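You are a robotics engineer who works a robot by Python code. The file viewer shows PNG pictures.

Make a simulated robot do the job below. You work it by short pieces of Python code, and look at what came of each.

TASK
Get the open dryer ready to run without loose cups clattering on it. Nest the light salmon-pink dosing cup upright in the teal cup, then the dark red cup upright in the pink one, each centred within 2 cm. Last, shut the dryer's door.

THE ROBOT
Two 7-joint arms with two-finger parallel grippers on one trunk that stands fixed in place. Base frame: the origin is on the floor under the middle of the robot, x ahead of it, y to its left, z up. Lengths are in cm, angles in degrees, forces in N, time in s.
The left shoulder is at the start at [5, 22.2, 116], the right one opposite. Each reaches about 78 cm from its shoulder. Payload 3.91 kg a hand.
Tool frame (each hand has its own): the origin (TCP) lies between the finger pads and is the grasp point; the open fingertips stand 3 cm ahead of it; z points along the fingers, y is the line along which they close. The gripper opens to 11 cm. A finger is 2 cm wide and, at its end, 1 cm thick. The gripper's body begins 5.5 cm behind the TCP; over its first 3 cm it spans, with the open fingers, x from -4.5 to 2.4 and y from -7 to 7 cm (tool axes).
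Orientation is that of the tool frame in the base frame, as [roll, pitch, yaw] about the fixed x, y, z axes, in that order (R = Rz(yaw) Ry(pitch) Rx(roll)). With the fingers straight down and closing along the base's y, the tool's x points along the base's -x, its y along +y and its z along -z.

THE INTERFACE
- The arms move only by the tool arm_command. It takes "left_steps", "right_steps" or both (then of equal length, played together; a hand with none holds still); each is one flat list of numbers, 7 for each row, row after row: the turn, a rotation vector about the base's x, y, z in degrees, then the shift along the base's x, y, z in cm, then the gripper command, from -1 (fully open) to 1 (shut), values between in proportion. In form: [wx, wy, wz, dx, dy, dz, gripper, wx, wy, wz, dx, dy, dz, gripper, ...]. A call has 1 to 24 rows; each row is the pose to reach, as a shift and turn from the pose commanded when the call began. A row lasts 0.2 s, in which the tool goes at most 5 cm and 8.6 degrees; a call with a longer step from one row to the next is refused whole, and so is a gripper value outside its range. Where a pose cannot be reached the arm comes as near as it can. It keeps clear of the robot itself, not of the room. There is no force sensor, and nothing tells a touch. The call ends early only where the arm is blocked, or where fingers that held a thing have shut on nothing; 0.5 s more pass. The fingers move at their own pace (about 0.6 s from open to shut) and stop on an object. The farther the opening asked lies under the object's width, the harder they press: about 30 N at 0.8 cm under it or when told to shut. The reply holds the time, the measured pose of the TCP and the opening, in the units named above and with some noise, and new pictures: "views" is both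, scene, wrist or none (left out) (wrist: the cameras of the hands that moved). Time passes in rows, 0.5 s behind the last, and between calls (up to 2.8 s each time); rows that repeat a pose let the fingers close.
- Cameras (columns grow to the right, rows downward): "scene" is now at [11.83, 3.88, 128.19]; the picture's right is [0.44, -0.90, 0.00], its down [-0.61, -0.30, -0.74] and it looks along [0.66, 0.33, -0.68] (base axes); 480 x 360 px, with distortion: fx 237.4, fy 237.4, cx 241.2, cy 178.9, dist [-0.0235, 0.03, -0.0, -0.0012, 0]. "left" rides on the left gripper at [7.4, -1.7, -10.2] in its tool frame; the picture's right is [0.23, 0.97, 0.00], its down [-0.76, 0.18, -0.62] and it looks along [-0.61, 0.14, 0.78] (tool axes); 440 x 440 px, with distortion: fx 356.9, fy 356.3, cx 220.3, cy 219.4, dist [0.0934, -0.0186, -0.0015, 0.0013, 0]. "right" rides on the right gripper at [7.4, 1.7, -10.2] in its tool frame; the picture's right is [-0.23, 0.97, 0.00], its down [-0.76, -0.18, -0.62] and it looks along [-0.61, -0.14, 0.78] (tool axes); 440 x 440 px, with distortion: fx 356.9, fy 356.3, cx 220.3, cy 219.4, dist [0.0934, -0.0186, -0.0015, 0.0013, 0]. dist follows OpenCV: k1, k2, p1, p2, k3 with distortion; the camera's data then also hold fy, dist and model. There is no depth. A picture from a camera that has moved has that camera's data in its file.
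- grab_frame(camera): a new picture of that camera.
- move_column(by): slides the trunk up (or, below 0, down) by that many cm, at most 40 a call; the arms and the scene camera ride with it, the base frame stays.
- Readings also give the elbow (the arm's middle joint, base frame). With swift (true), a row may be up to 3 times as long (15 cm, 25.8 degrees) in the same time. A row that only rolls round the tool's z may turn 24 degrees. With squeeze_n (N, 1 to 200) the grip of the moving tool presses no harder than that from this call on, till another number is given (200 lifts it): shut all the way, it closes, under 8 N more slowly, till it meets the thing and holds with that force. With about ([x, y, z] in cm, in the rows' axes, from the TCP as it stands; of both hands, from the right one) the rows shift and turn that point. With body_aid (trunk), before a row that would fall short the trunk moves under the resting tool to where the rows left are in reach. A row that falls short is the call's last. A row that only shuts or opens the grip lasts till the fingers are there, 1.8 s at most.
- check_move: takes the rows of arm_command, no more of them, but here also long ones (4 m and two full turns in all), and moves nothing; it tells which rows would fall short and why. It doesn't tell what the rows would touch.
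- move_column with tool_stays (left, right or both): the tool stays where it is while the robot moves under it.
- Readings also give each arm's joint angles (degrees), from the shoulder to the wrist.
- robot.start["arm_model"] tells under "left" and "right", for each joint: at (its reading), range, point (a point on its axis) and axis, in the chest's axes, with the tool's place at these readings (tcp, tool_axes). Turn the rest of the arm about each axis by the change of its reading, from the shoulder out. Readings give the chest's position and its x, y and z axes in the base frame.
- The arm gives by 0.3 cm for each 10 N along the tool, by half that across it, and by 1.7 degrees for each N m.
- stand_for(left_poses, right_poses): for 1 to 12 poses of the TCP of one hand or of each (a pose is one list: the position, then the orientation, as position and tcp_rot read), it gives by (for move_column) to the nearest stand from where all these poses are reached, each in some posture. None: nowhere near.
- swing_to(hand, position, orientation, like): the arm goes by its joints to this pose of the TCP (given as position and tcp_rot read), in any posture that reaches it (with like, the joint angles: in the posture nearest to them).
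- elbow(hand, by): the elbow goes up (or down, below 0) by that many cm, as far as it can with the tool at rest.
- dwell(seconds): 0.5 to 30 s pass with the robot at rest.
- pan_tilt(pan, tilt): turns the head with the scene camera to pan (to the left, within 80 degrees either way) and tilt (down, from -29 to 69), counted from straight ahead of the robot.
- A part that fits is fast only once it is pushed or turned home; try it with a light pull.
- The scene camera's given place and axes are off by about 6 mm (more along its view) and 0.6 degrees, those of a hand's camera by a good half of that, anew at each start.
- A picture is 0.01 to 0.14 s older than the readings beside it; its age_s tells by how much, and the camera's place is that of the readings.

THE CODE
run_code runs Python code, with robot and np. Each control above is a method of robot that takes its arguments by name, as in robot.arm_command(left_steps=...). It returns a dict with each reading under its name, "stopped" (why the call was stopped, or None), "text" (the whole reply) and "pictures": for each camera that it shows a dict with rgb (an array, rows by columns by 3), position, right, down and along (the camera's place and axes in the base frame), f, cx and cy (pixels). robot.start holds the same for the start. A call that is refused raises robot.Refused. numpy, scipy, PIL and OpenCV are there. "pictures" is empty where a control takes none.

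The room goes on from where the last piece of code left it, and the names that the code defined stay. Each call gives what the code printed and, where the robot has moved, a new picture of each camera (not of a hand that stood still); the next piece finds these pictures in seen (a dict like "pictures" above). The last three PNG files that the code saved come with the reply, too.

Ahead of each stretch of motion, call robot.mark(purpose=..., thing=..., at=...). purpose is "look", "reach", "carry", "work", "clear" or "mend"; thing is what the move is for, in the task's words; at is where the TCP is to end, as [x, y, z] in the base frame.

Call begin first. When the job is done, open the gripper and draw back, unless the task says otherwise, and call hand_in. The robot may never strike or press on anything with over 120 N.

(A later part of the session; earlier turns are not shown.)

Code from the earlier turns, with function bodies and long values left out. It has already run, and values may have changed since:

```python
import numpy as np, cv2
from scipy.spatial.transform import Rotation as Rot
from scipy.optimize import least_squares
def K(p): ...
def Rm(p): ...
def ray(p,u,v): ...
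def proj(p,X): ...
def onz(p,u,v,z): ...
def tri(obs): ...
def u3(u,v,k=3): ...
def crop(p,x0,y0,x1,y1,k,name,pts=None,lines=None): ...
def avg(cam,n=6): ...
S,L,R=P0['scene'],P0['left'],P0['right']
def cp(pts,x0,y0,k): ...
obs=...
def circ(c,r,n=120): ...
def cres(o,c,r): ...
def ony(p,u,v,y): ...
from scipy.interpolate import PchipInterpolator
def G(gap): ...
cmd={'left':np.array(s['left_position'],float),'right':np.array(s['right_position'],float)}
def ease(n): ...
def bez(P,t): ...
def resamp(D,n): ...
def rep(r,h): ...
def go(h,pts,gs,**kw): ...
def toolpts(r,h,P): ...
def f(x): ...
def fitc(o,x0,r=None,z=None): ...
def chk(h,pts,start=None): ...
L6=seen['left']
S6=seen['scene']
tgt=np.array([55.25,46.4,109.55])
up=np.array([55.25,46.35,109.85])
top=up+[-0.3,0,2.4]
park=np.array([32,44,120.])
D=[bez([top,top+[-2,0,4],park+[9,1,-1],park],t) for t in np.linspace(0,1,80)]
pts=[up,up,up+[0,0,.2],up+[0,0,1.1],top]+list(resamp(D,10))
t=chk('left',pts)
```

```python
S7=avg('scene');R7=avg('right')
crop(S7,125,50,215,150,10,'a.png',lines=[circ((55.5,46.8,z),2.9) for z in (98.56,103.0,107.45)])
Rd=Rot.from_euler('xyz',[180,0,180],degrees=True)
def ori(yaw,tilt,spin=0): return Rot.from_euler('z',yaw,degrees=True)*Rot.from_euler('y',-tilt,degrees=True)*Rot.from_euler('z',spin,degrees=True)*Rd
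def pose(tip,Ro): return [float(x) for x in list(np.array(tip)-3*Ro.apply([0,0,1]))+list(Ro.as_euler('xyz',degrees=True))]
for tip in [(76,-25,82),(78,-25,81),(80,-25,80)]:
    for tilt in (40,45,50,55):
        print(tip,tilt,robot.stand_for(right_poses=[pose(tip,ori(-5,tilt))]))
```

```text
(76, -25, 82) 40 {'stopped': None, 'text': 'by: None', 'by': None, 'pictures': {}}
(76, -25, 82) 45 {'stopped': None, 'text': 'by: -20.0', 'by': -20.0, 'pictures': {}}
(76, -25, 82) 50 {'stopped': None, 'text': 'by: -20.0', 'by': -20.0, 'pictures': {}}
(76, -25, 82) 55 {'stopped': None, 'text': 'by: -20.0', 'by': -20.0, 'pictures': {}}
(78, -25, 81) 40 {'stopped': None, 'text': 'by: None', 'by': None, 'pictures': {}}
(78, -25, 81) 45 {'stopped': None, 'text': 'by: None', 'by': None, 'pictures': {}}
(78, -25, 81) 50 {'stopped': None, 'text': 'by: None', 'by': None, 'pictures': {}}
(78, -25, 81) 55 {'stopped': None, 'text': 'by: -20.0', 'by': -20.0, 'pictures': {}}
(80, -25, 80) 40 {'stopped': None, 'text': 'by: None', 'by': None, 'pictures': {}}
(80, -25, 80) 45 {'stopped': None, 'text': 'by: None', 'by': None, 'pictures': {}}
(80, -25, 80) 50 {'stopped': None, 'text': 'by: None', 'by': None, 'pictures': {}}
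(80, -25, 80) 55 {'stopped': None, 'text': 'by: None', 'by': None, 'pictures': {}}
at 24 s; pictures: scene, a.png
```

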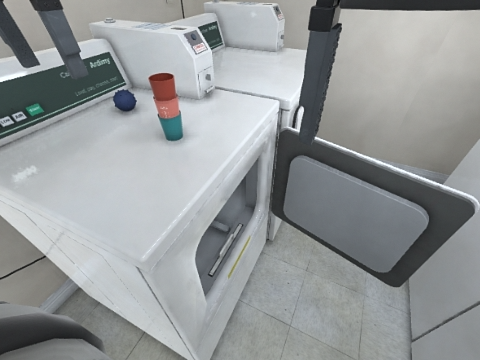

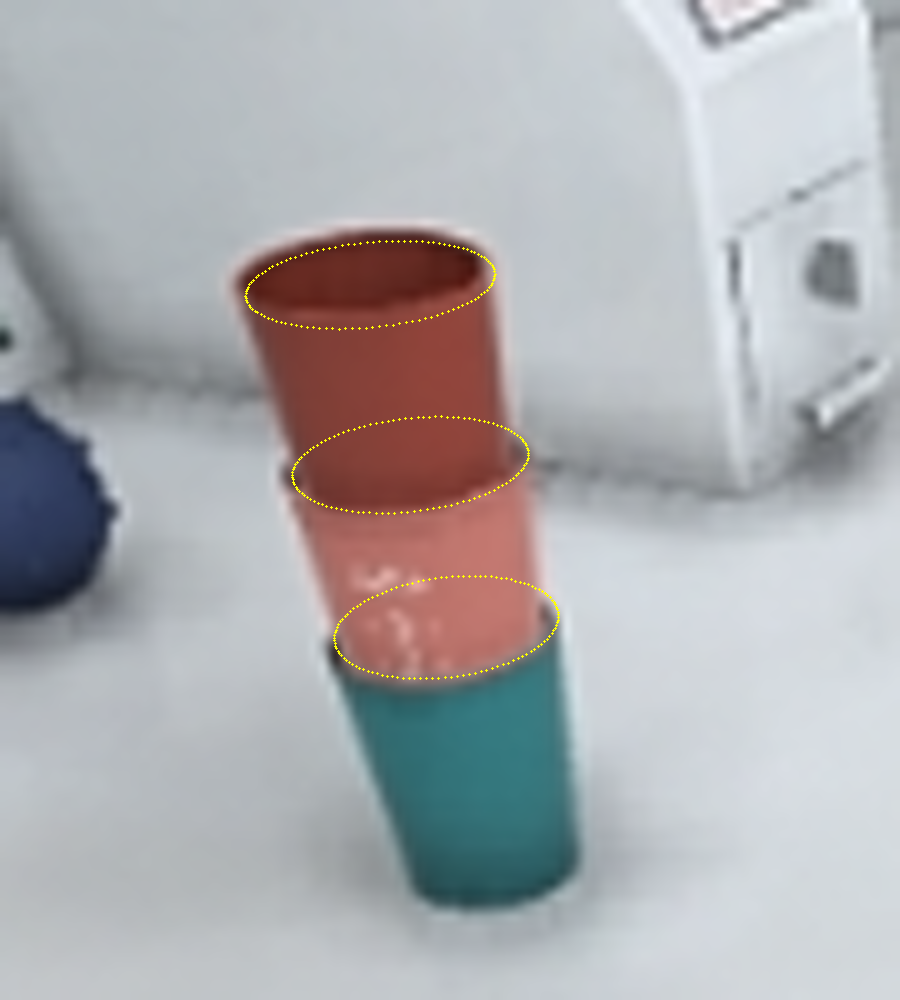

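```python
robot.mark(purpose='look',thing="dryer's door",at=[27.9,0.1,121.1])
r=robot.pan_tilt(pan=8,tilt=38)
S8=avg('scene')
robot.mark(purpose='reach',thing="dryer's door",at=[27.9,0.1,101.1])
r=robot.move_column(by=-20);print(r['text'])
S9=avg('scene');R9=avg('right');L9=avg('left');r9=r
for n,p in (('a',S8),('b',S9),('c',R9)): crop(p,0,0,p['rgb'].shape[1],p['rgb'].shape[0],3,n+'.png')
```

```text
time_s: 28.6
left_position: [32.11, 44.0, 100.07]
left_tcp_rot: [-179.9, 0.0, -180.0]
left_finger_gap: 9.5
left_joint angles: [4.6, 112.3, 20.8, 97.6, 117.3, -110.5, 15.9]
left_elbow: [6.22, 49.58, 108.44]
right_position: [27.98, 0.17, 101.17]
right_tcp_rot: [179.9, 0.1, -180.0]
right_finger_gap: 11.0
right_joint angles: [122.6, 14.2, -75.0, 101.7, -53.3, 103.4, -83.6]
right_elbow: [29.3, -27.29, 112.26]
trunk travel left (down, up): [-20.2, 28.0]
chest position: [-0.07, 0.08, 96.14]
chest axes: [[1.0, 0.0, 0.0], [0.0, 1.0, 0.0], [0.0, 0.0, 1.0]]
head pan, tilt: [8.1, 38.0]
at 29 s; pictures: scene, right, left, a.png, b.png, c.png
```

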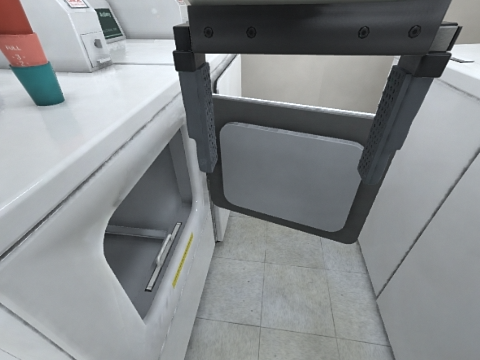

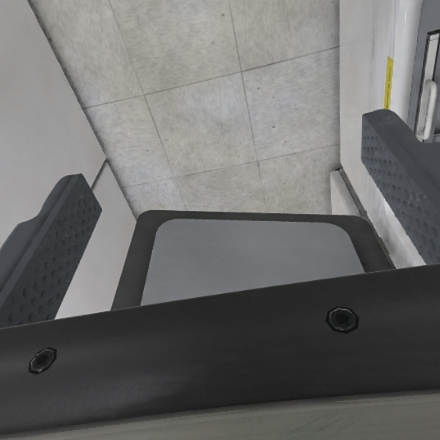

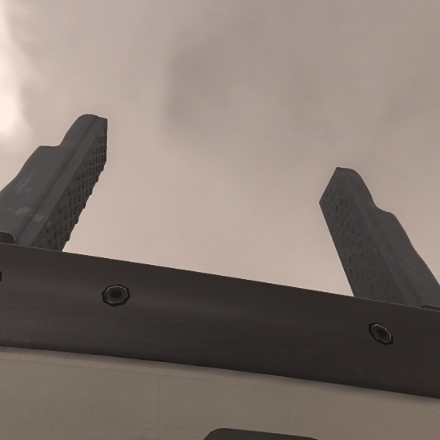

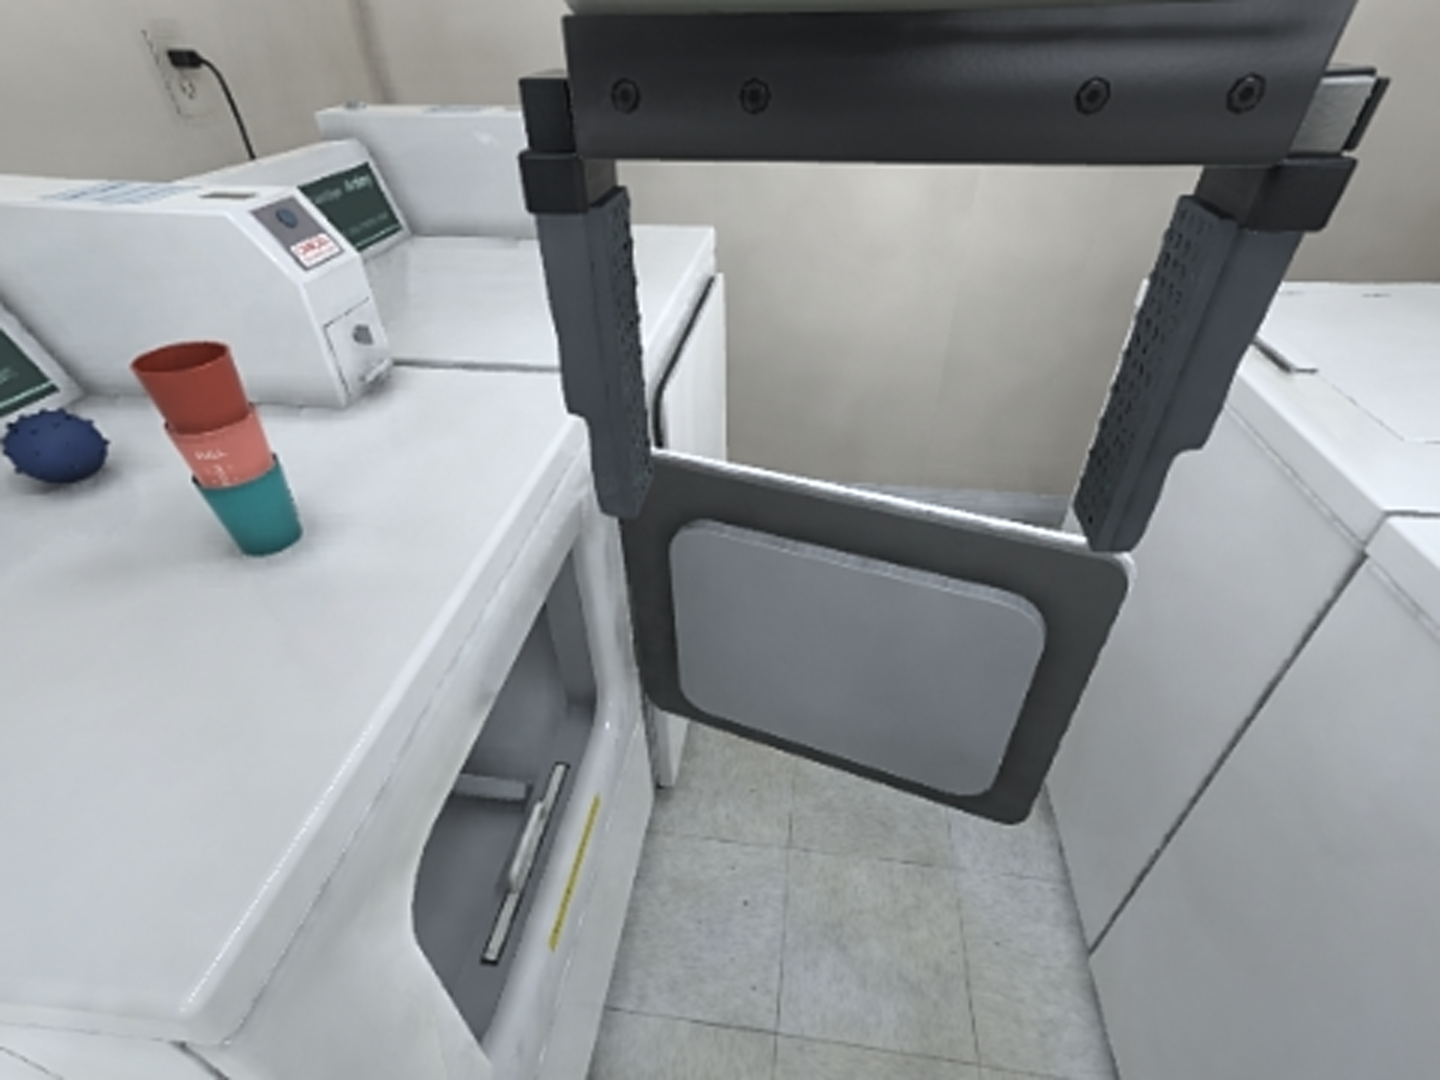

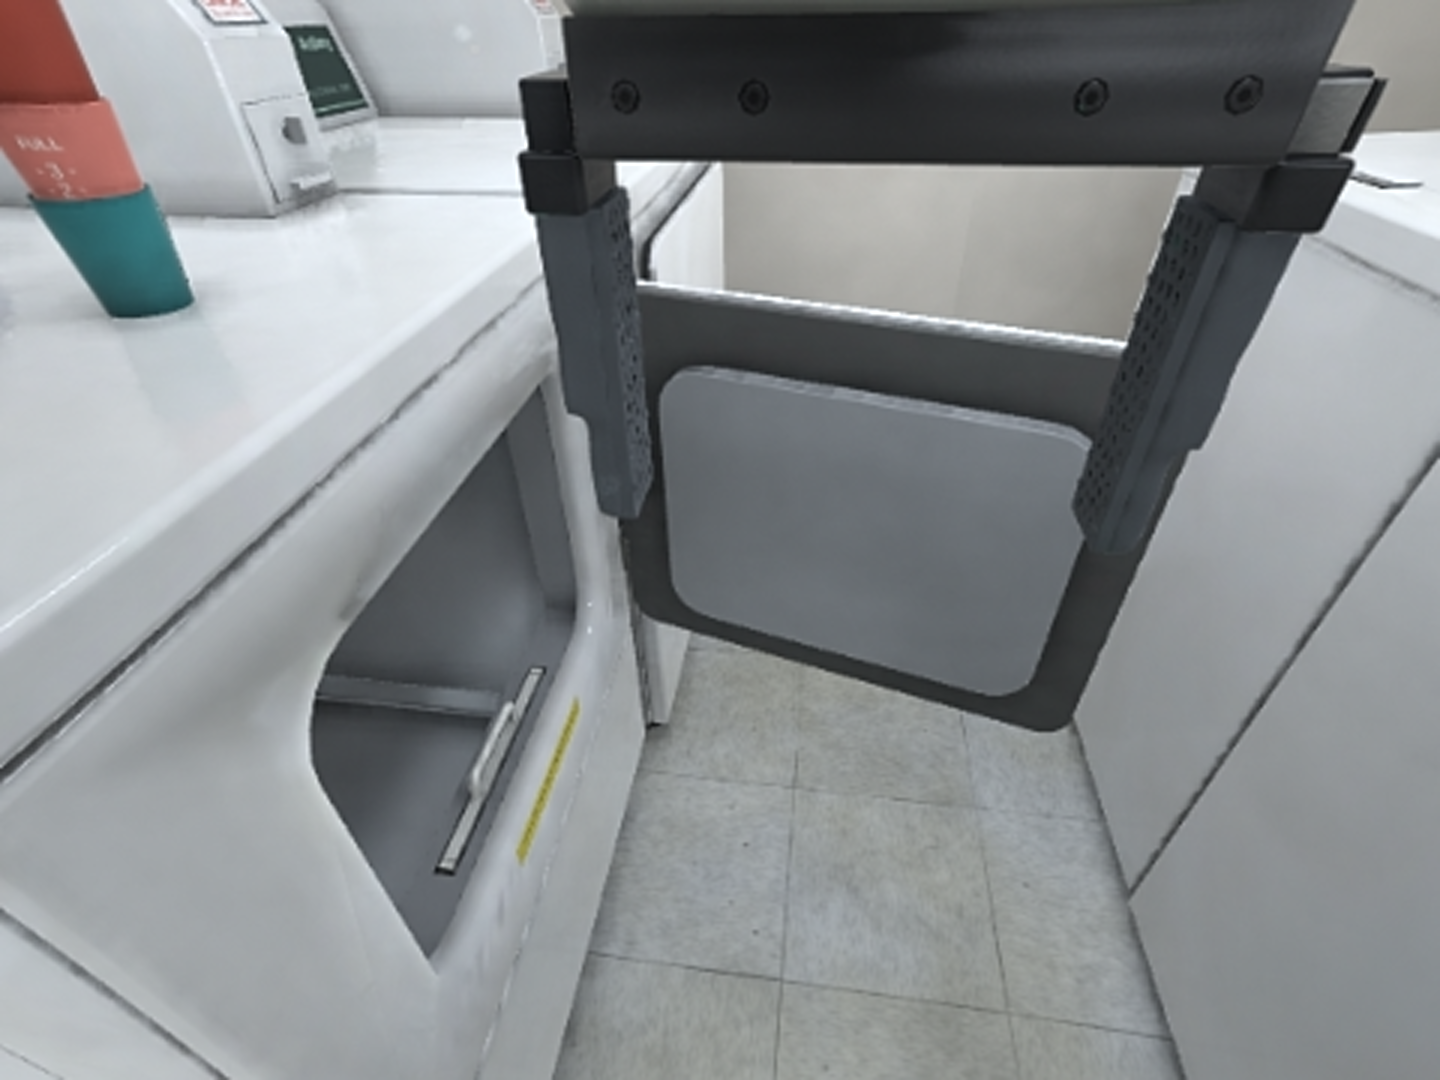

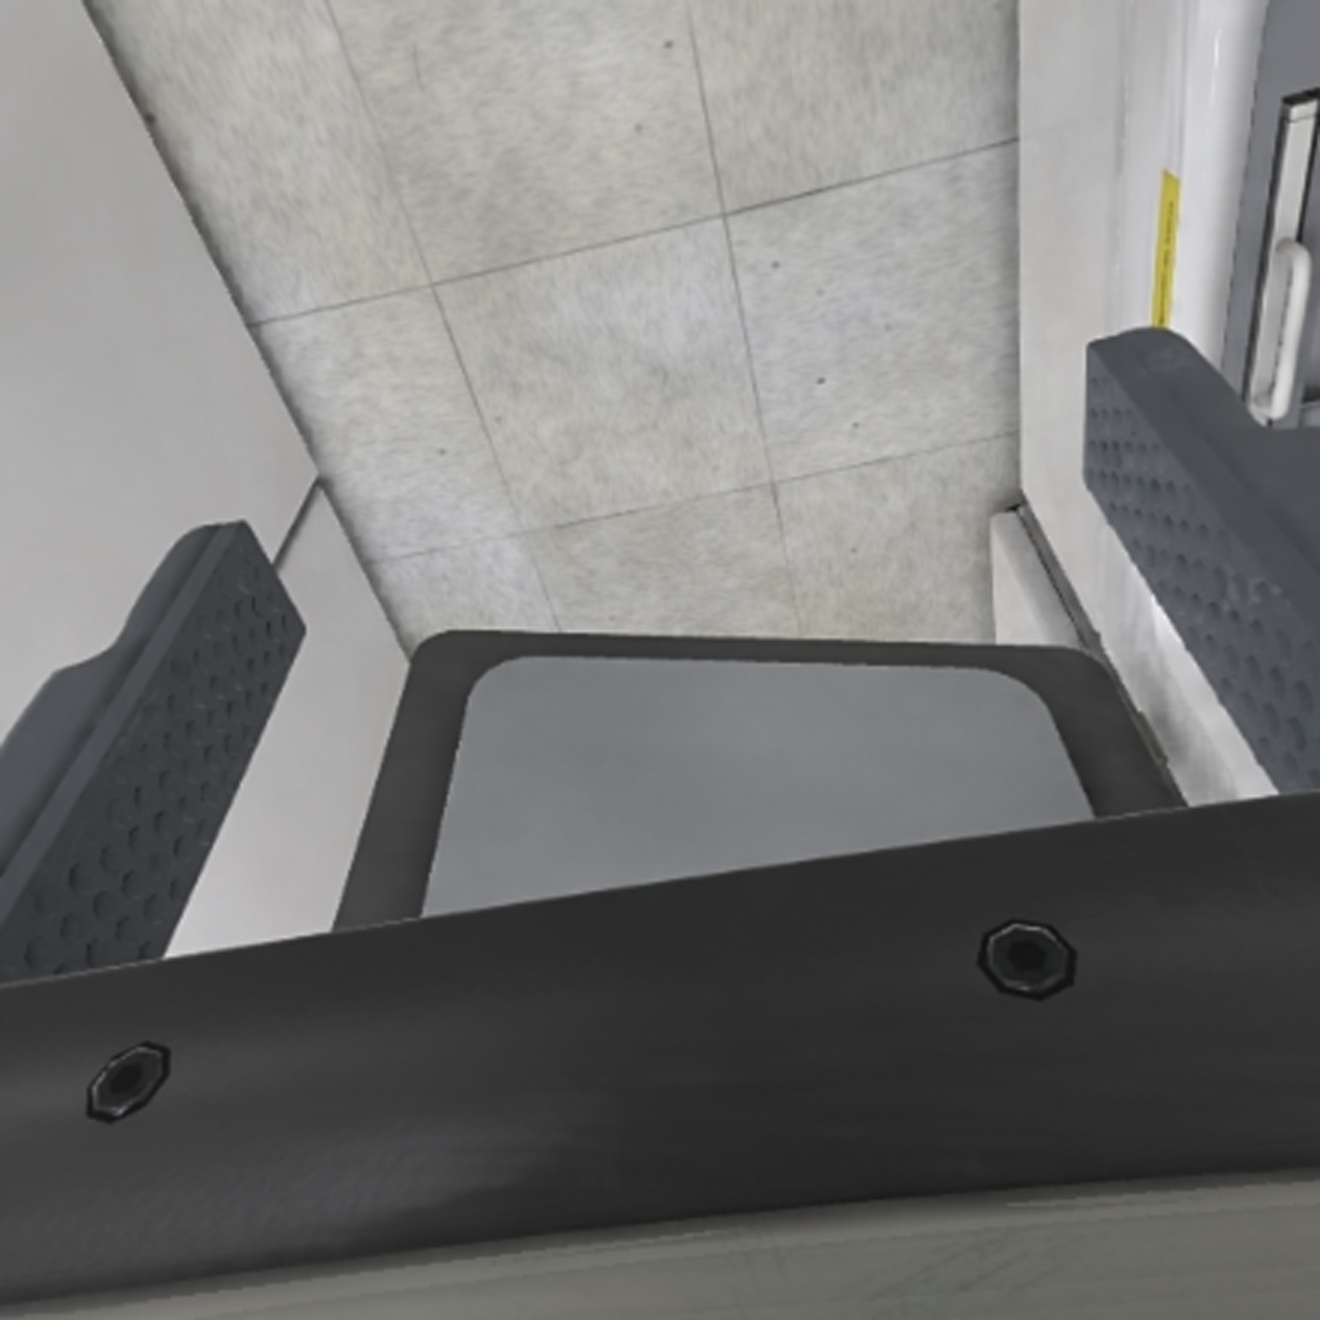

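```python
def corr(p,c):
    q=dict(p);M=Rm(p);q['position']=p['position']+M.T@c[3:]
    M2=Rot.from_rotvec(c[:3],degrees=True).as_matrix()@M
    q['right'],q['down'],q['along']=M2;return q
cams=dict(S=S,S8=S8,S9=S9,R=R,R9=R9)
floor=[dict(R=(718,159),R9=(724,214),S=(870,977),S8=(777,1033),S9=(782,980)),dict(R=(461,222),R9=(432,285),S8=(975,1063),S9=(1009,1014)),
       dict(R=(762,407),R9=(772,484),S8=(789,848),S9=(795,787)),dict(R=(803,312),R9=(821,381),S8=(745,903),S9=(745,844),S=(835,852))]
free3=[dict(R=(1076,98),R9=(1171,175),S=(686,832),S8=(553,948),S9=(521,861)),dict(R=(1070,355),S=(751,708),S8=(598,796),S9=(577,699)),dict(R=(1175,30),R9=(1302,95),S=(631,826),S8=(489,962),S9=(444,872))]
edges=dict(bot=dict(R=[(500,510),(750,516),(990,522)],R9=[(480,630),(750,638),(1030,646)],S8=[(690,719),(850,771),(990,819)],S9=[(690,631),(860,680),(1020,727)],S=[(870,678),(1000,754),(1140,840)]),
 free=dict(R=[(440,565),(405,690),(368,815)],R9=[(405,690),(370,805),(338,915)],S8=[(1118,615),(1075,715),(1038,797)],S9=[(1175,480),(1130,582),(1085,690)],S=[(1400,660),(1300,762),(1225,838)]),
 hin=dict(R=[(1055,570),(1120,688),(1178,795)],R9=[(1120,695),(1180,795)],S8=[(625,560),(640,670)],S9=[(624,540),(632,590)],S=[(835,450),(818,610)]),
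 topo=dict(S8=[(700,456),(900,497),(1070,532)],S9=[(680,285),(900,313),(1100,339)],S=[(1000,431),(1200,506),(1380,574)],R=[(420,905),(490,906)]),
 topi=dict(R=[(420,875),(600,877)]))
def dgeo(x):
    hx,hy,th,w,zb,zt,tk=x;e=np.array([-np.cos(np.radians(th)),-np.sin(np.radians(th)),0]);n=np.array([-e[1],e[0],0]);H=np.array([hx,hy,0]);Z=np.array([0,0,1.])
    return dict(bot=(H+zb*Z,e),free=(H+w*e,Z),hin=(H,Z),topo=(H+zt*Z+tk*n,e),topi=(H+zt*Z,e))
def f(x):
    cs={k:corr(p,x[7:13] if k[0]=='S' else x[13:19]) for k,p in cams.items()}
    g=dgeo(x[:7]);out=[]
    for k,o in edges.items():
        A,e=g[k]
        for c,pts in o.items():
            for u,v in pts:
                O,d=ray(cs[c],*u3(u,v));nn=np.cross(A-O,e);nn/=np.linalg.norm(nn);out.append(d@nn*cs[c]['f']/0.6)
    for i,o in enumerate(floor):
        X=[x[19+2*i],x[20+2*i],0]
        for c,uv in o.items(): out+=list((proj(cs[c],X)[0]-u3(*uv))/0.6)
    for i,o in enumerate(free3):
        X=x[27+3*i:30+3*i]
        for c,uv in o.items(): out+=list((proj(cs[c],X)[0]-u3(*uv))/0.8)
    for key,c,rr in (('tr',(55.2,46.4,99.3),2.96),('pr',(34.55,46.6,99.3),2.96),('rr',(25.63,37.3,99.3),2.96)):
        out+=list(np.array(cres([(cs['S'],obs[key][0][1])],c,rr))/0.4)
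    out+=list(x[7:10]/0.5)+list(x[10:13]/0.5)+list(x[13:16]/0.3)+list(x[16:19]/0.25)
    return out
x0=[85,26,77,58,42,83,2]+[0]*12+[55,0,55,-30,85,0,85,-30,75,5]+[45,27,42,65,27,42,45,33,42]
q=least_squares(f,x0,loss='soft_l1');print(q.x.round(2),np.std(q.fun))
print(np.sqrt(np.diag(np.linalg.inv(q.jac.T@q.jac)))[:7].round(2))
dx=q.x[:7];cS=q.x[7:13];cR=q.x[13:19]
def doorlines(x):
    g=dgeo(x);t=np.linspace(0,x[3],40)[:,None];zz=np.linspace(x[4],x[5],30)[:,None]
    return [g[k][0]+t*g[k][1] for k in ('bot','topo','topi')]+[g[k][0]+zz*g[k][1] for k in ('free','hin')]
crop(corr(S8,cS),190,130,400,290,6,'a.png',lines=doorlines(dx))
crop(corr(R,cR),100,150,420,320,4,'b.png',lines=doorlines(dx))
crop(S8,200,70,260,170,10,'c.png')
print('washer top',tri([(corr(S8,cS),*u3(1316,370)),(corr(S9,cS),*u3(1421,185))]))
print('next door near top',tri([(corr(S8,cS),*u3(722,273)),(corr(S9,cS),*u3(719,160))]))
```

```text
[ 8.3700e+01  2.4540e+01  7.5130e+01  5.6810e+01  3.9070e+01  8.5170e+01
  3.0900e+00 -5.2000e-01  5.0000e-02 -7.1000e-01 -1.6000e-01  4.2000e-01
 -1.7000e-01  1.4000e-01 -3.0000e-02  1.9000e-01 -4.0000e-02 -1.5000e-01
  1.3000e-01  5.3930e+01  8.0000e-02  5.3920e+01 -3.0340e+01  8.4480e+01
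  2.0000e-02  7.3140e+01  7.2100e+00  4.6000e+01  2.7090e+01  4.0650e+01
  6.5430e+01  2.6890e+01  4.1940e+01  4.2800e+01  3.2910e+01  4.2860e+01
  2.4701e+02  1.9660e+02] 1.3959938651509747
Traceback (most recent call last):
  File "code24", line 38, in <module>
    print(np.sqrt(np.diag(np.linalg.inv(q.jac.T@q.jac)))[:7].round(2))
                          ~~~~~~~~~~~~~^^^^^^^^^^^^^^^
numpy.linalg.LinAlgError: Singular matrix
at 29 s; pictures: none, as the robot has not moved
```

```python
np.set_printoptions(suppress=True,linewidth=150)
q=least_squares(f,q.x[:36],loss='soft_l1');print(q.x.round(2),np.std(q.fun))
print(np.sqrt(np.diag(np.linalg.inv(q.jac.T@q.jac)))[:7].round(2))
dx=q.x[:7];cS=q.x[7:13];cR=q.x[13:19]
def doorlines(x):
    g=dgeo(x);t=np.linspace(0,x[3],40)[:,None];zz=np.linspace(x[4],x[5],30)[:,None]
    return [g[k][0]+t*g[k][1] for k in ('bot','topo','topi')]+[g[k][0]+zz*g[k][1] for k in ('free','hin')]
crop(corr(S8,cS),190,130,400,290,6,'a.png',lines=doorlines(dx))
crop(corr(R,cR),100,150,420,320,4,'b.png',lines=doorlines(dx))
crop(S8,200,70,260,170,10,'c.png')
print('washer top',tri([(corr(S8,cS),*u3(1316,370)),(corr(S9,cS),*u3(1421,185))]))
print('next door far top',tri([(corr(S8,cS),*u3(722,273)),(corr(S9,cS),*u3(719,160))]))
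print('dryer corners',onz(corr(S,cS),*u3(428,778),92),onz(corr(S,cS),*u3(835,305),92))
```

```text
[ 83.7   24.54  75.13  56.81  39.07  85.17   3.09  -0.52   0.05  -0.71  -0.16   0.42  -0.17   0.14  -0.03   0.19  -0.04  -0.15   0.13  53.93   0.08
  53.92 -30.34  84.48   0.02  73.14   7.21  46.    27.09  40.65  65.43  26.89  41.94  42.8   32.91  42.86] 1.3959938215499483
[0.53 0.28 0.33 0.4  0.48 0.25 0.2 ]
washer top (array([101.5630213 , -58.23353725,  91.91080688]), [np.float64(0.01), np.float64(0.01)])
next door far top (array([152.85897084,  21.34817957,  85.29988143]), [np.float64(0.13), np.float64(0.13)])
dryer corners [22.21384092 27.67870405 92.        ] [89.32483182 27.57906412 92.        ]
at 29 s; pictures: a.png, b.png, c.png
```

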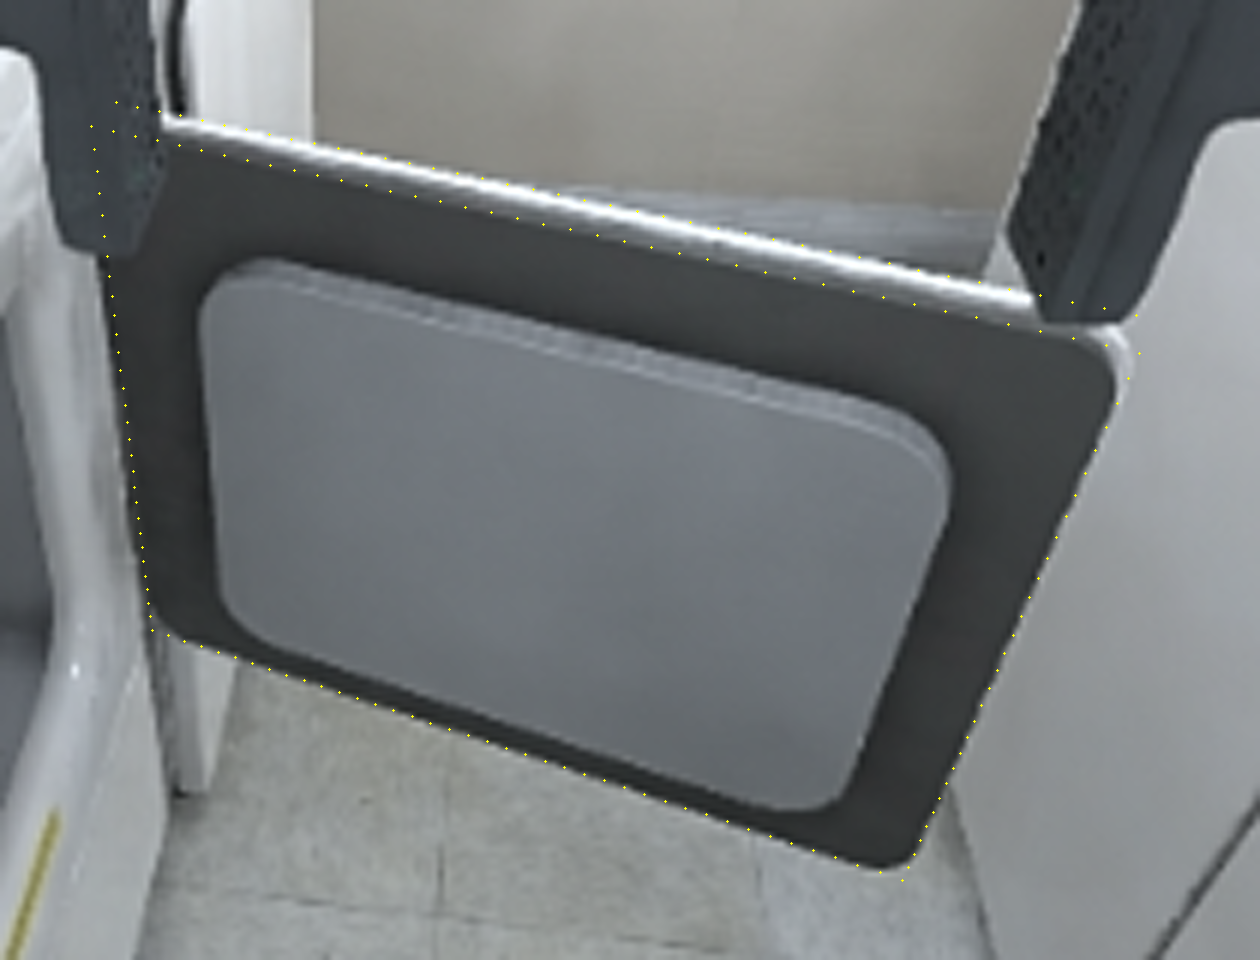

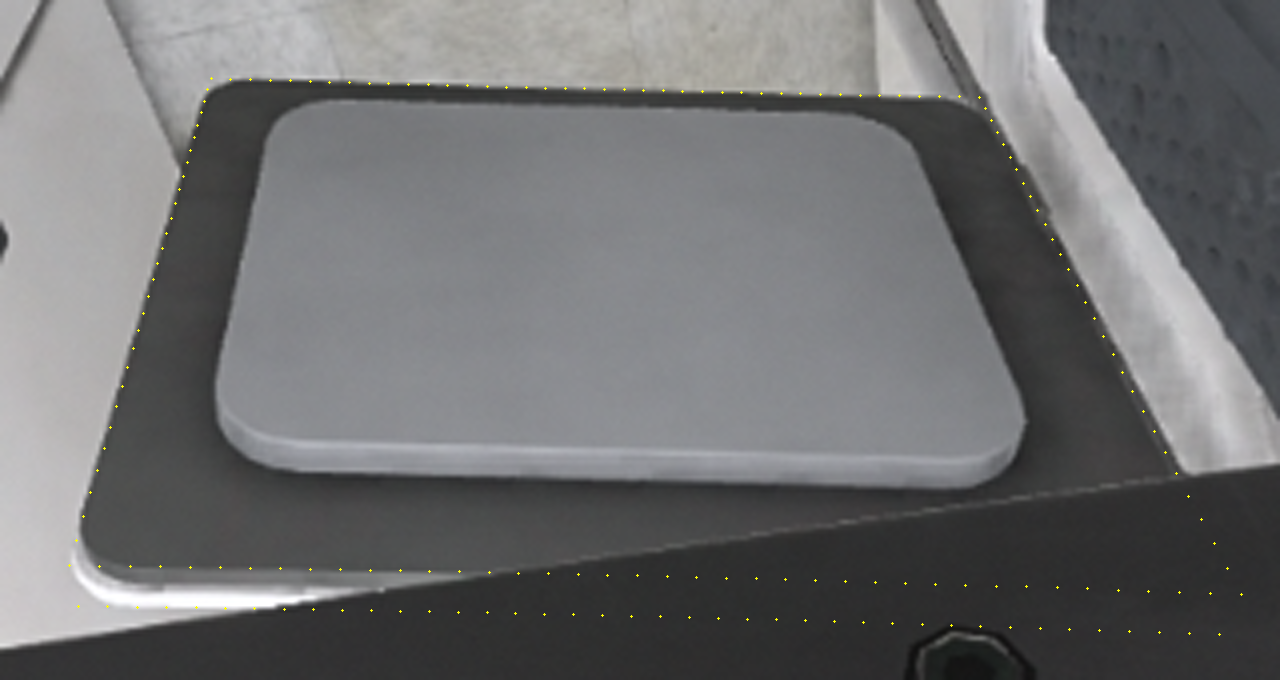

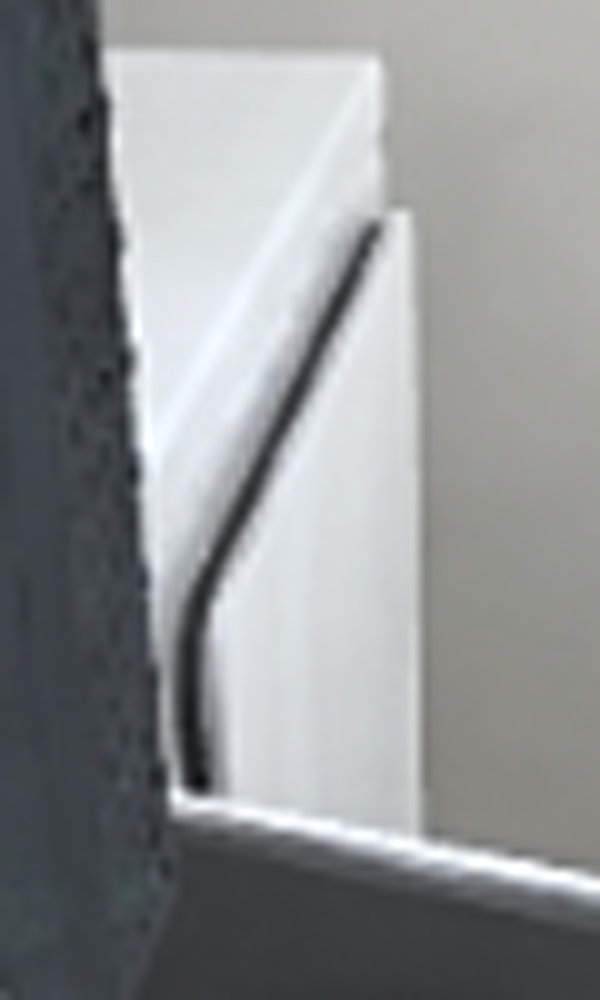

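```python
from scipy.spatial.transform import Slerp
cmd['right']=np.array([27.95,0.12,101.15]);cmd['left']=np.array([32.05,44,100.03])
cmdR={'right':Rd,'left':Rd}
H=np.array([85.5,25.5,0]);Z=np.array([0,0,1.]);ZT=85.2
def en(th):
    t=np.radians(th);return np.array([-np.cos(t),-np.sin(t),0]),np.array([np.sin(t),-np.cos(t),0])
e,n=en(75.13);v=np.array([83.7,24.54,0])-H;s0=v@e;nin=v@n;nout=nin+3.0;print(s0,nin,nout)
SC=s0+51
def dpose(th,tilt,dn,dz,spin=0):
    e,n=en(th);Ro=ori(th-90,tilt,spin);tip=H+SC*e+(nout+dn)*n+(ZT+dz)*Z
    return tip-3*Ro.apply([0,0,1]),Ro
tiltf=PchipInterpolator([-5,0,10,25,45,62,75.1,80],[-45,-45,-40,-22,3,28,45,45])
def arc(th,spin=0):
    tl=float(tiltf(th));t=np.radians(tl)
    if tl>0:
        d=np.interp(tl,[0,45],[4.5,3.6]);dn=d*np.sin(t)+1.05*np.cos(t);dz=-d*np.cos(t)+1.05*np.sin(t)
    else: dn=1.05*np.cos(t);dz=-4.5+1.05*np.sin(t)
    return dpose(th,tl,dn,dz,spin)
def rows_(h,ps,gs):
    if np.isscalar(gs): gs=[gs]*len(ps)
    rows=[]
    for (p,Ro),g in zip(ps,gs): rows+=[*(Ro*cmdR[h].inv()).as_rotvec(degrees=True),*(p-cmd[h]),g]
    return [float(x) for x in rows]
def chkp(h,ps):
    t=robot.check_move(**{h+'_steps':rows_(h,ps,1)})['text'];print(t);return t
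def gop(h,ps,gs,**kw):
    r=robot.arm_command(**{h+'_steps':rows_(h,ps,gs)},**kw)
    cmd[h]=np.array(ps[-1][0]);cmdR[h]=ps[-1][1];rep(r,h);print('aim',cmd[h].round(2),'err',(np.array(r[h+'_position'])-cmd[h]).round(2),(Rot.from_euler('xyz',r[h+'_tcp_rot'],degrees=True)*cmdR[h].inv()).as_rotvec(degrees=True).round(1));return r
def approach(spin,n=16):
    p1,R1=dpose(75.1,45,3.6,2.8,spin);c=cmd['right']
    D=[bez([c,(c+p1)/2+[0,-2,3],p1],t) for t in np.linspace(0,1,60)]
    sl=Slerp([0,1],Rot.concatenate([cmdR['right'],R1]))
    return [(p,sl(min(t,1))) for p,t in zip(resamp(D,n),ease(n))]
for spin in (0,-90):
    ps=approach(spin,10)+[dpose(75.1,45,4.2,-1.8,spin)]+[arc(th,spin) for th in (75,70,62,54,45,36,28,20,12,6,0,-1)]
    print(spin,ps[9][0].round(1),ps[10][0].round(1),ps[-2][0].round(1));chkp('right',ps)
```

```text
1.3897783342892913 -1.4933573522570123 1.5066426477429877
0 [ 74.9 -25.9  90.1] [ 75.5 -26.1  85.5] [33.1 21.1 82.1]
every row is in reach
-90 [ 74.9 -25.9  90.1] [ 75.5 -26.1  85.5] [33.1 21.1 82.1]
right hand would fall short: row 23 (row 23: joint 2 at its end (1 is at the shoulder); short by 0.7 cm and 223.0 degrees; another posture of the arm reaches the last pose; with body_aid the robot looks for a place from which the rows are in reach)
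at 29 s; pictures: scene
```

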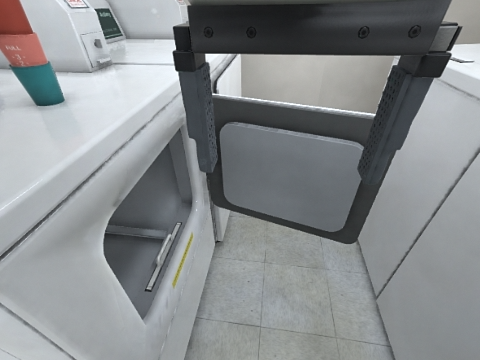

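```python
ps=approach(0,17)
robot.mark(purpose='reach',thing="dryer's door",at=[75.5,-26.1,85.5])
r=gop('right',ps,list(np.clip(np.linspace(-0.8,2.0,17),-1,1)))
```

```text
None 32.5 [74.72, -25.99, 90.22] [-179.8, 44.8, 165.4] 0.0 [99.9, 16.3, -97.9, 32.7, -106.2, 57.6, -142.7] [33.73, -28.77, 101.18] [-0.02, -0.08, 95.77]
aim [ 74.91 -25.9   90.12] err [-0.19 -0.09  0.1 ] [-0.1  0.2  0.2]
at 33 s; pictures: scene, right
```

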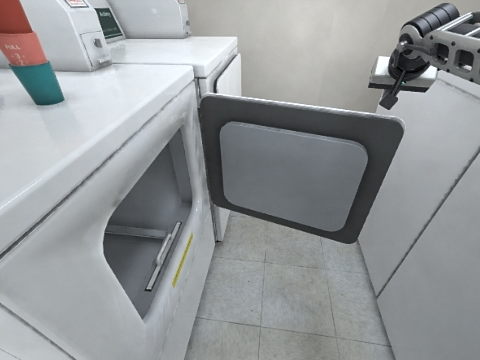

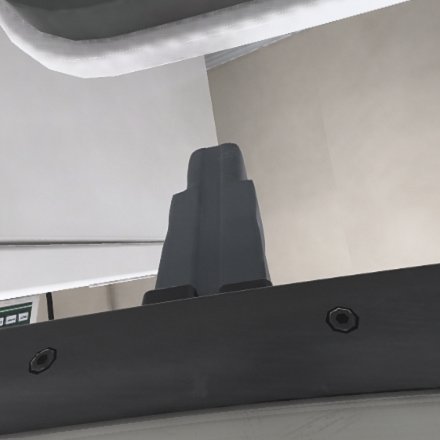

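```python
R10=seen['right'];S10=seen['scene']
def doorlines(x,m=200):
    g=dgeo(x);t=np.linspace(0,x[3],m)[:,None];zz=np.linspace(x[4],x[5],m)[:,None]
    return [g[k][0]+t*g[k][1] for k in ('bot','topo','topi')]+[g[k][0]+zz*g[k][1] for k in ('free','hin')]
dl=doorlines(dx)
crop(corr(R10,cR),0,0,440,240,3,'a.png',lines=[dl[1][130:],dl[2][130:]])
crop(corr(S10,cS),170,0,480,260,4,'b.png',lines=doorlines(dx,40))
for uv in [(100,77),(205,55),(300,30),(400,2)]:
    X=onz(corr(R10,cR),*uv,85.2);e,n=en(75.13);print(X.round(1),round((X-H)@e,2),round((X-H)@n,2))
```

```text
[ 72.6 -28.7  85.2] 55.74 1.47
[ 73.7 -25.3  85.2] 52.15 1.62
[ 74.4 -22.4  85.2] 49.11 1.59
[ 75.1 -19.6  85.2] 46.25 1.57
at 33 s; pictures: a.png, b.png
```

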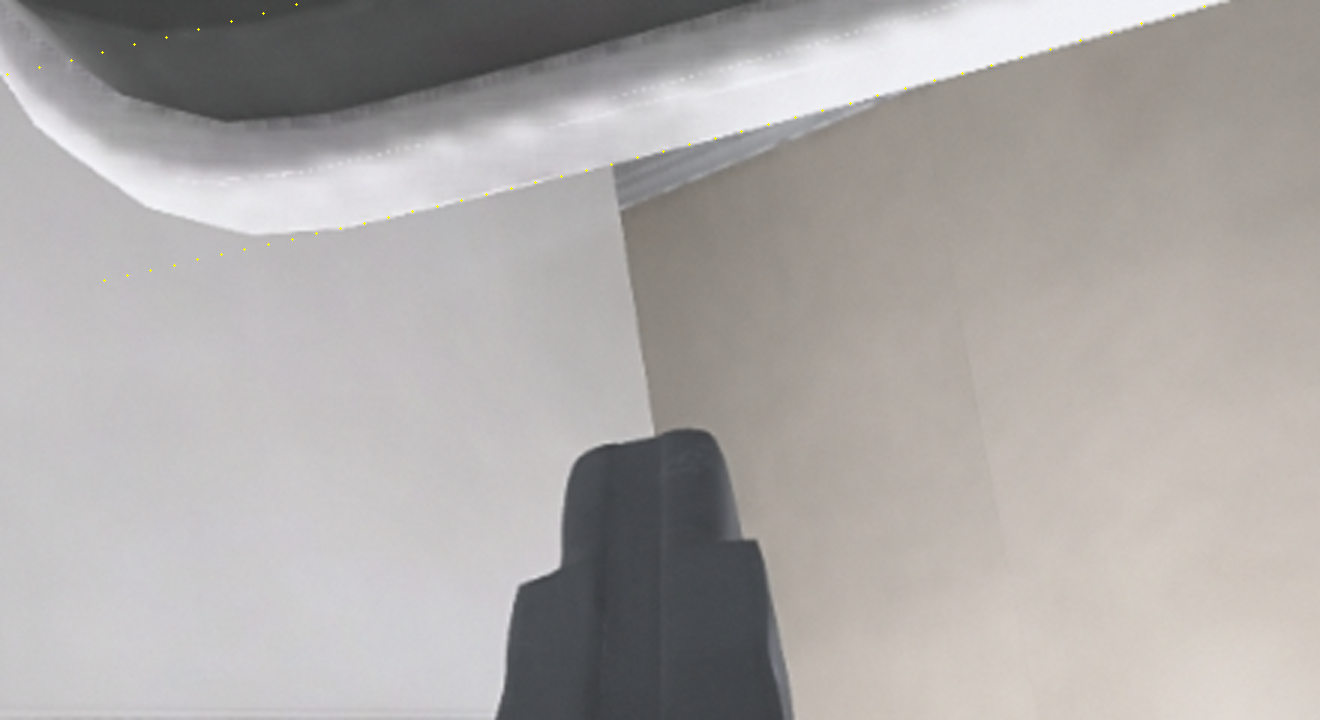

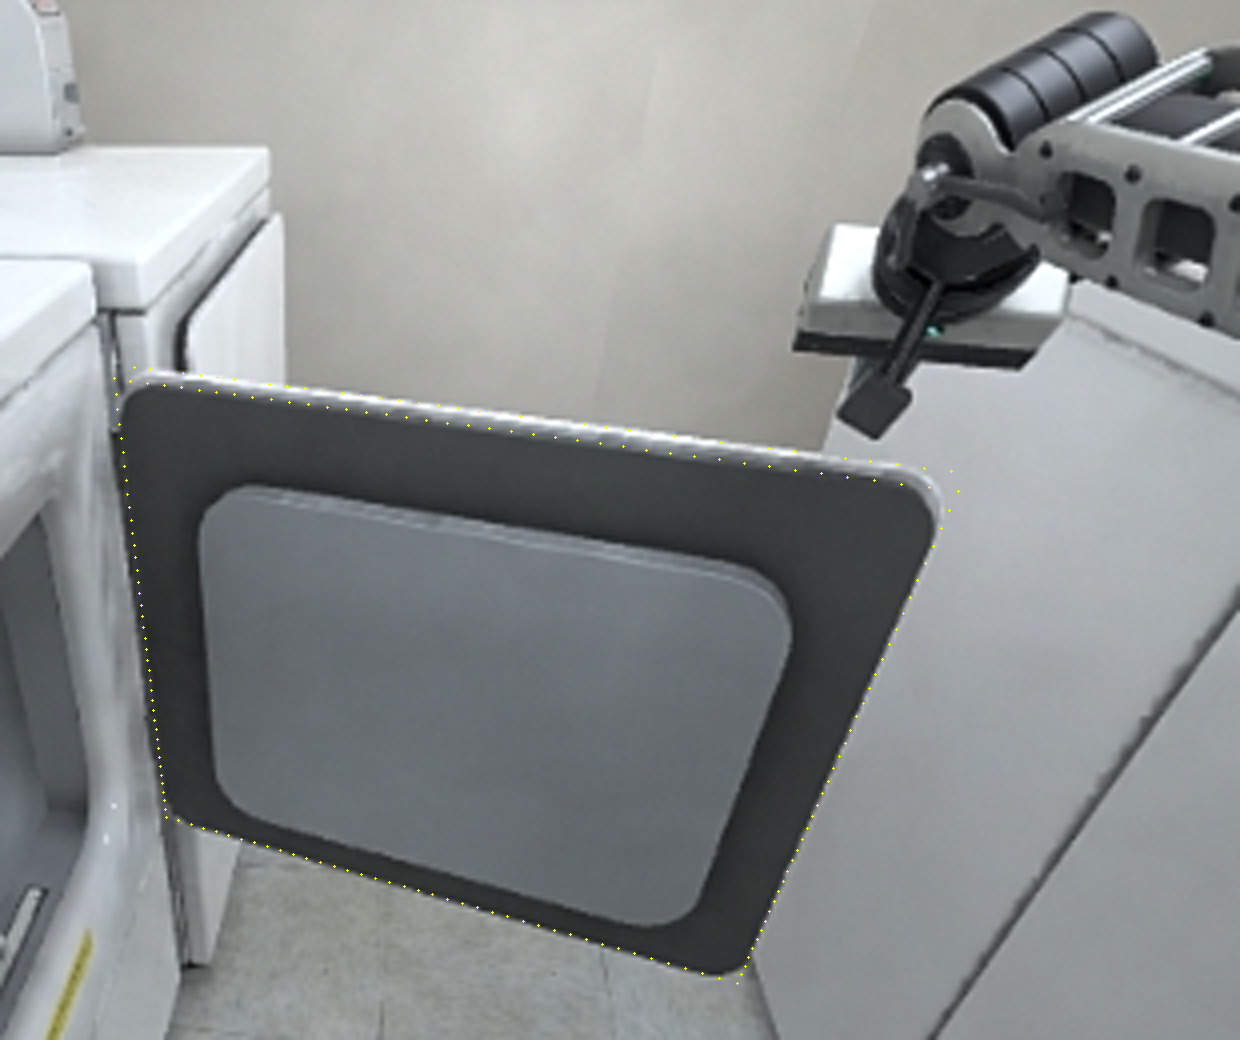

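```python
ps=[dpose(75.1,45,3.9,1.5),dpose(75.1,45,4.2,-0.2),dpose(75.1,45,4.2,-1.5),dpose(75.1,45,3.6,-1.8)]
ths=[74.5,73.3,71.7,69.7,67.3,64.7,62,59.2,56.4,53.6,50.8,48,45.4,43.1,41.3,40]
ps+=[arc(t) for t in ths]
robot.mark(purpose='work',thing="dryer's door",at=[float(x) for x in arc(0)[0].round(1)])
r=gop('right',ps,1)
```

```text
None 36.9 [47.35, -10.38, 83.73] [-179.9, -3.7, 130.0] 0.0 [100.3, 28.9, -92.1, 87.9, -77.6, 92.1, -70.8] [31.69, -34.98, 100.62] [-0.02, -0.08, 95.82]
aim [ 47.13 -10.28  83.63] err [ 0.22 -0.1   0.1 ] [0.  0.2 0. ]
at 37 s; pictures: scene, right
```

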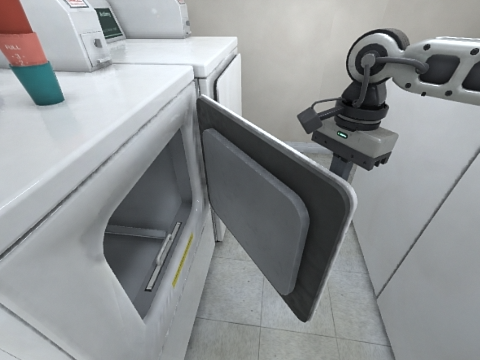

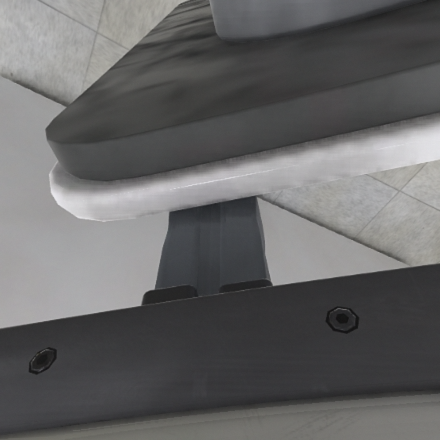

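```python
R11=seen['right'];S11=seen['scene']
ths=40-35*ease(16)
ps=[arc(t) for t in ths]
t=chkp('right',ps+[arc(0),arc(-1.5)])
if 'every row' in t:
    r=gop('right',ps,1)
```

```text
every row is in reach
None 40.5 [33.95, 16.81, 82.09] [-179.8, -43.2, 94.7] 0.0 [91.0, 9.2, -91.0, 102.7, -87.7, 45.8, -2.0] [34.87, -25.27, 96.51] [-0.02, -0.08, 95.82]
aim [33.69 16.62 82.16] err [ 0.26  0.19 -0.07] [-0.2  0.1 -0.2]
at 41 s; pictures: scene, right
```

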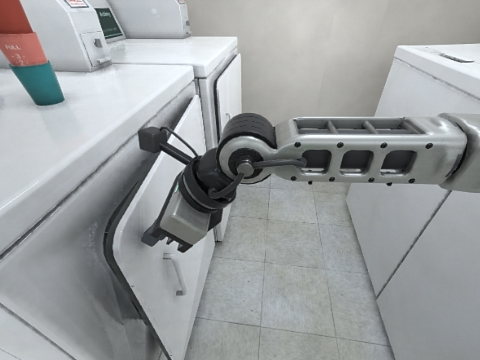

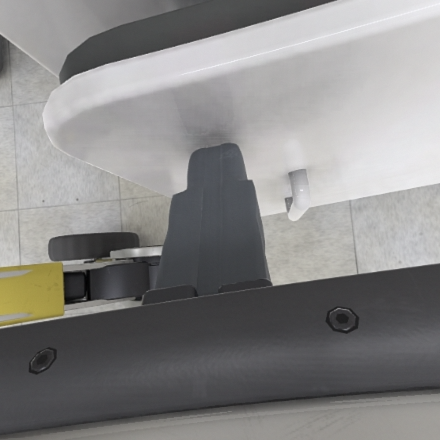

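```python
R12=seen['right'];S12=seen['scene']
ps=[arc(t) for t in (4.2,3.2,2.2,1.3,0.6,0.05,-0.4)]
r=gop('right',ps,1)
R13=avg('right',4);S13=avg('scene',4)
crop(S13,60,50,280,360,4,'a.png');crop(R13,0,0,440,300,3,'b.png')
```

```text
None 42.2 [33.18, 21.39, 81.98] [179.8, -45.0, 89.7] 0.0 [91.7, 0.9, -92.7, 98.5, -97.1, 42.7, 11.7] [34.72, -20.74, 96.78] [-0.02, -0.08, 95.82]
aim [33.08 21.5  82.08] err [ 0.1  -0.11 -0.1 ] [-0.  -0.1 -0. ]
at 42 s; pictures: scene, right, a.png, b.png
```

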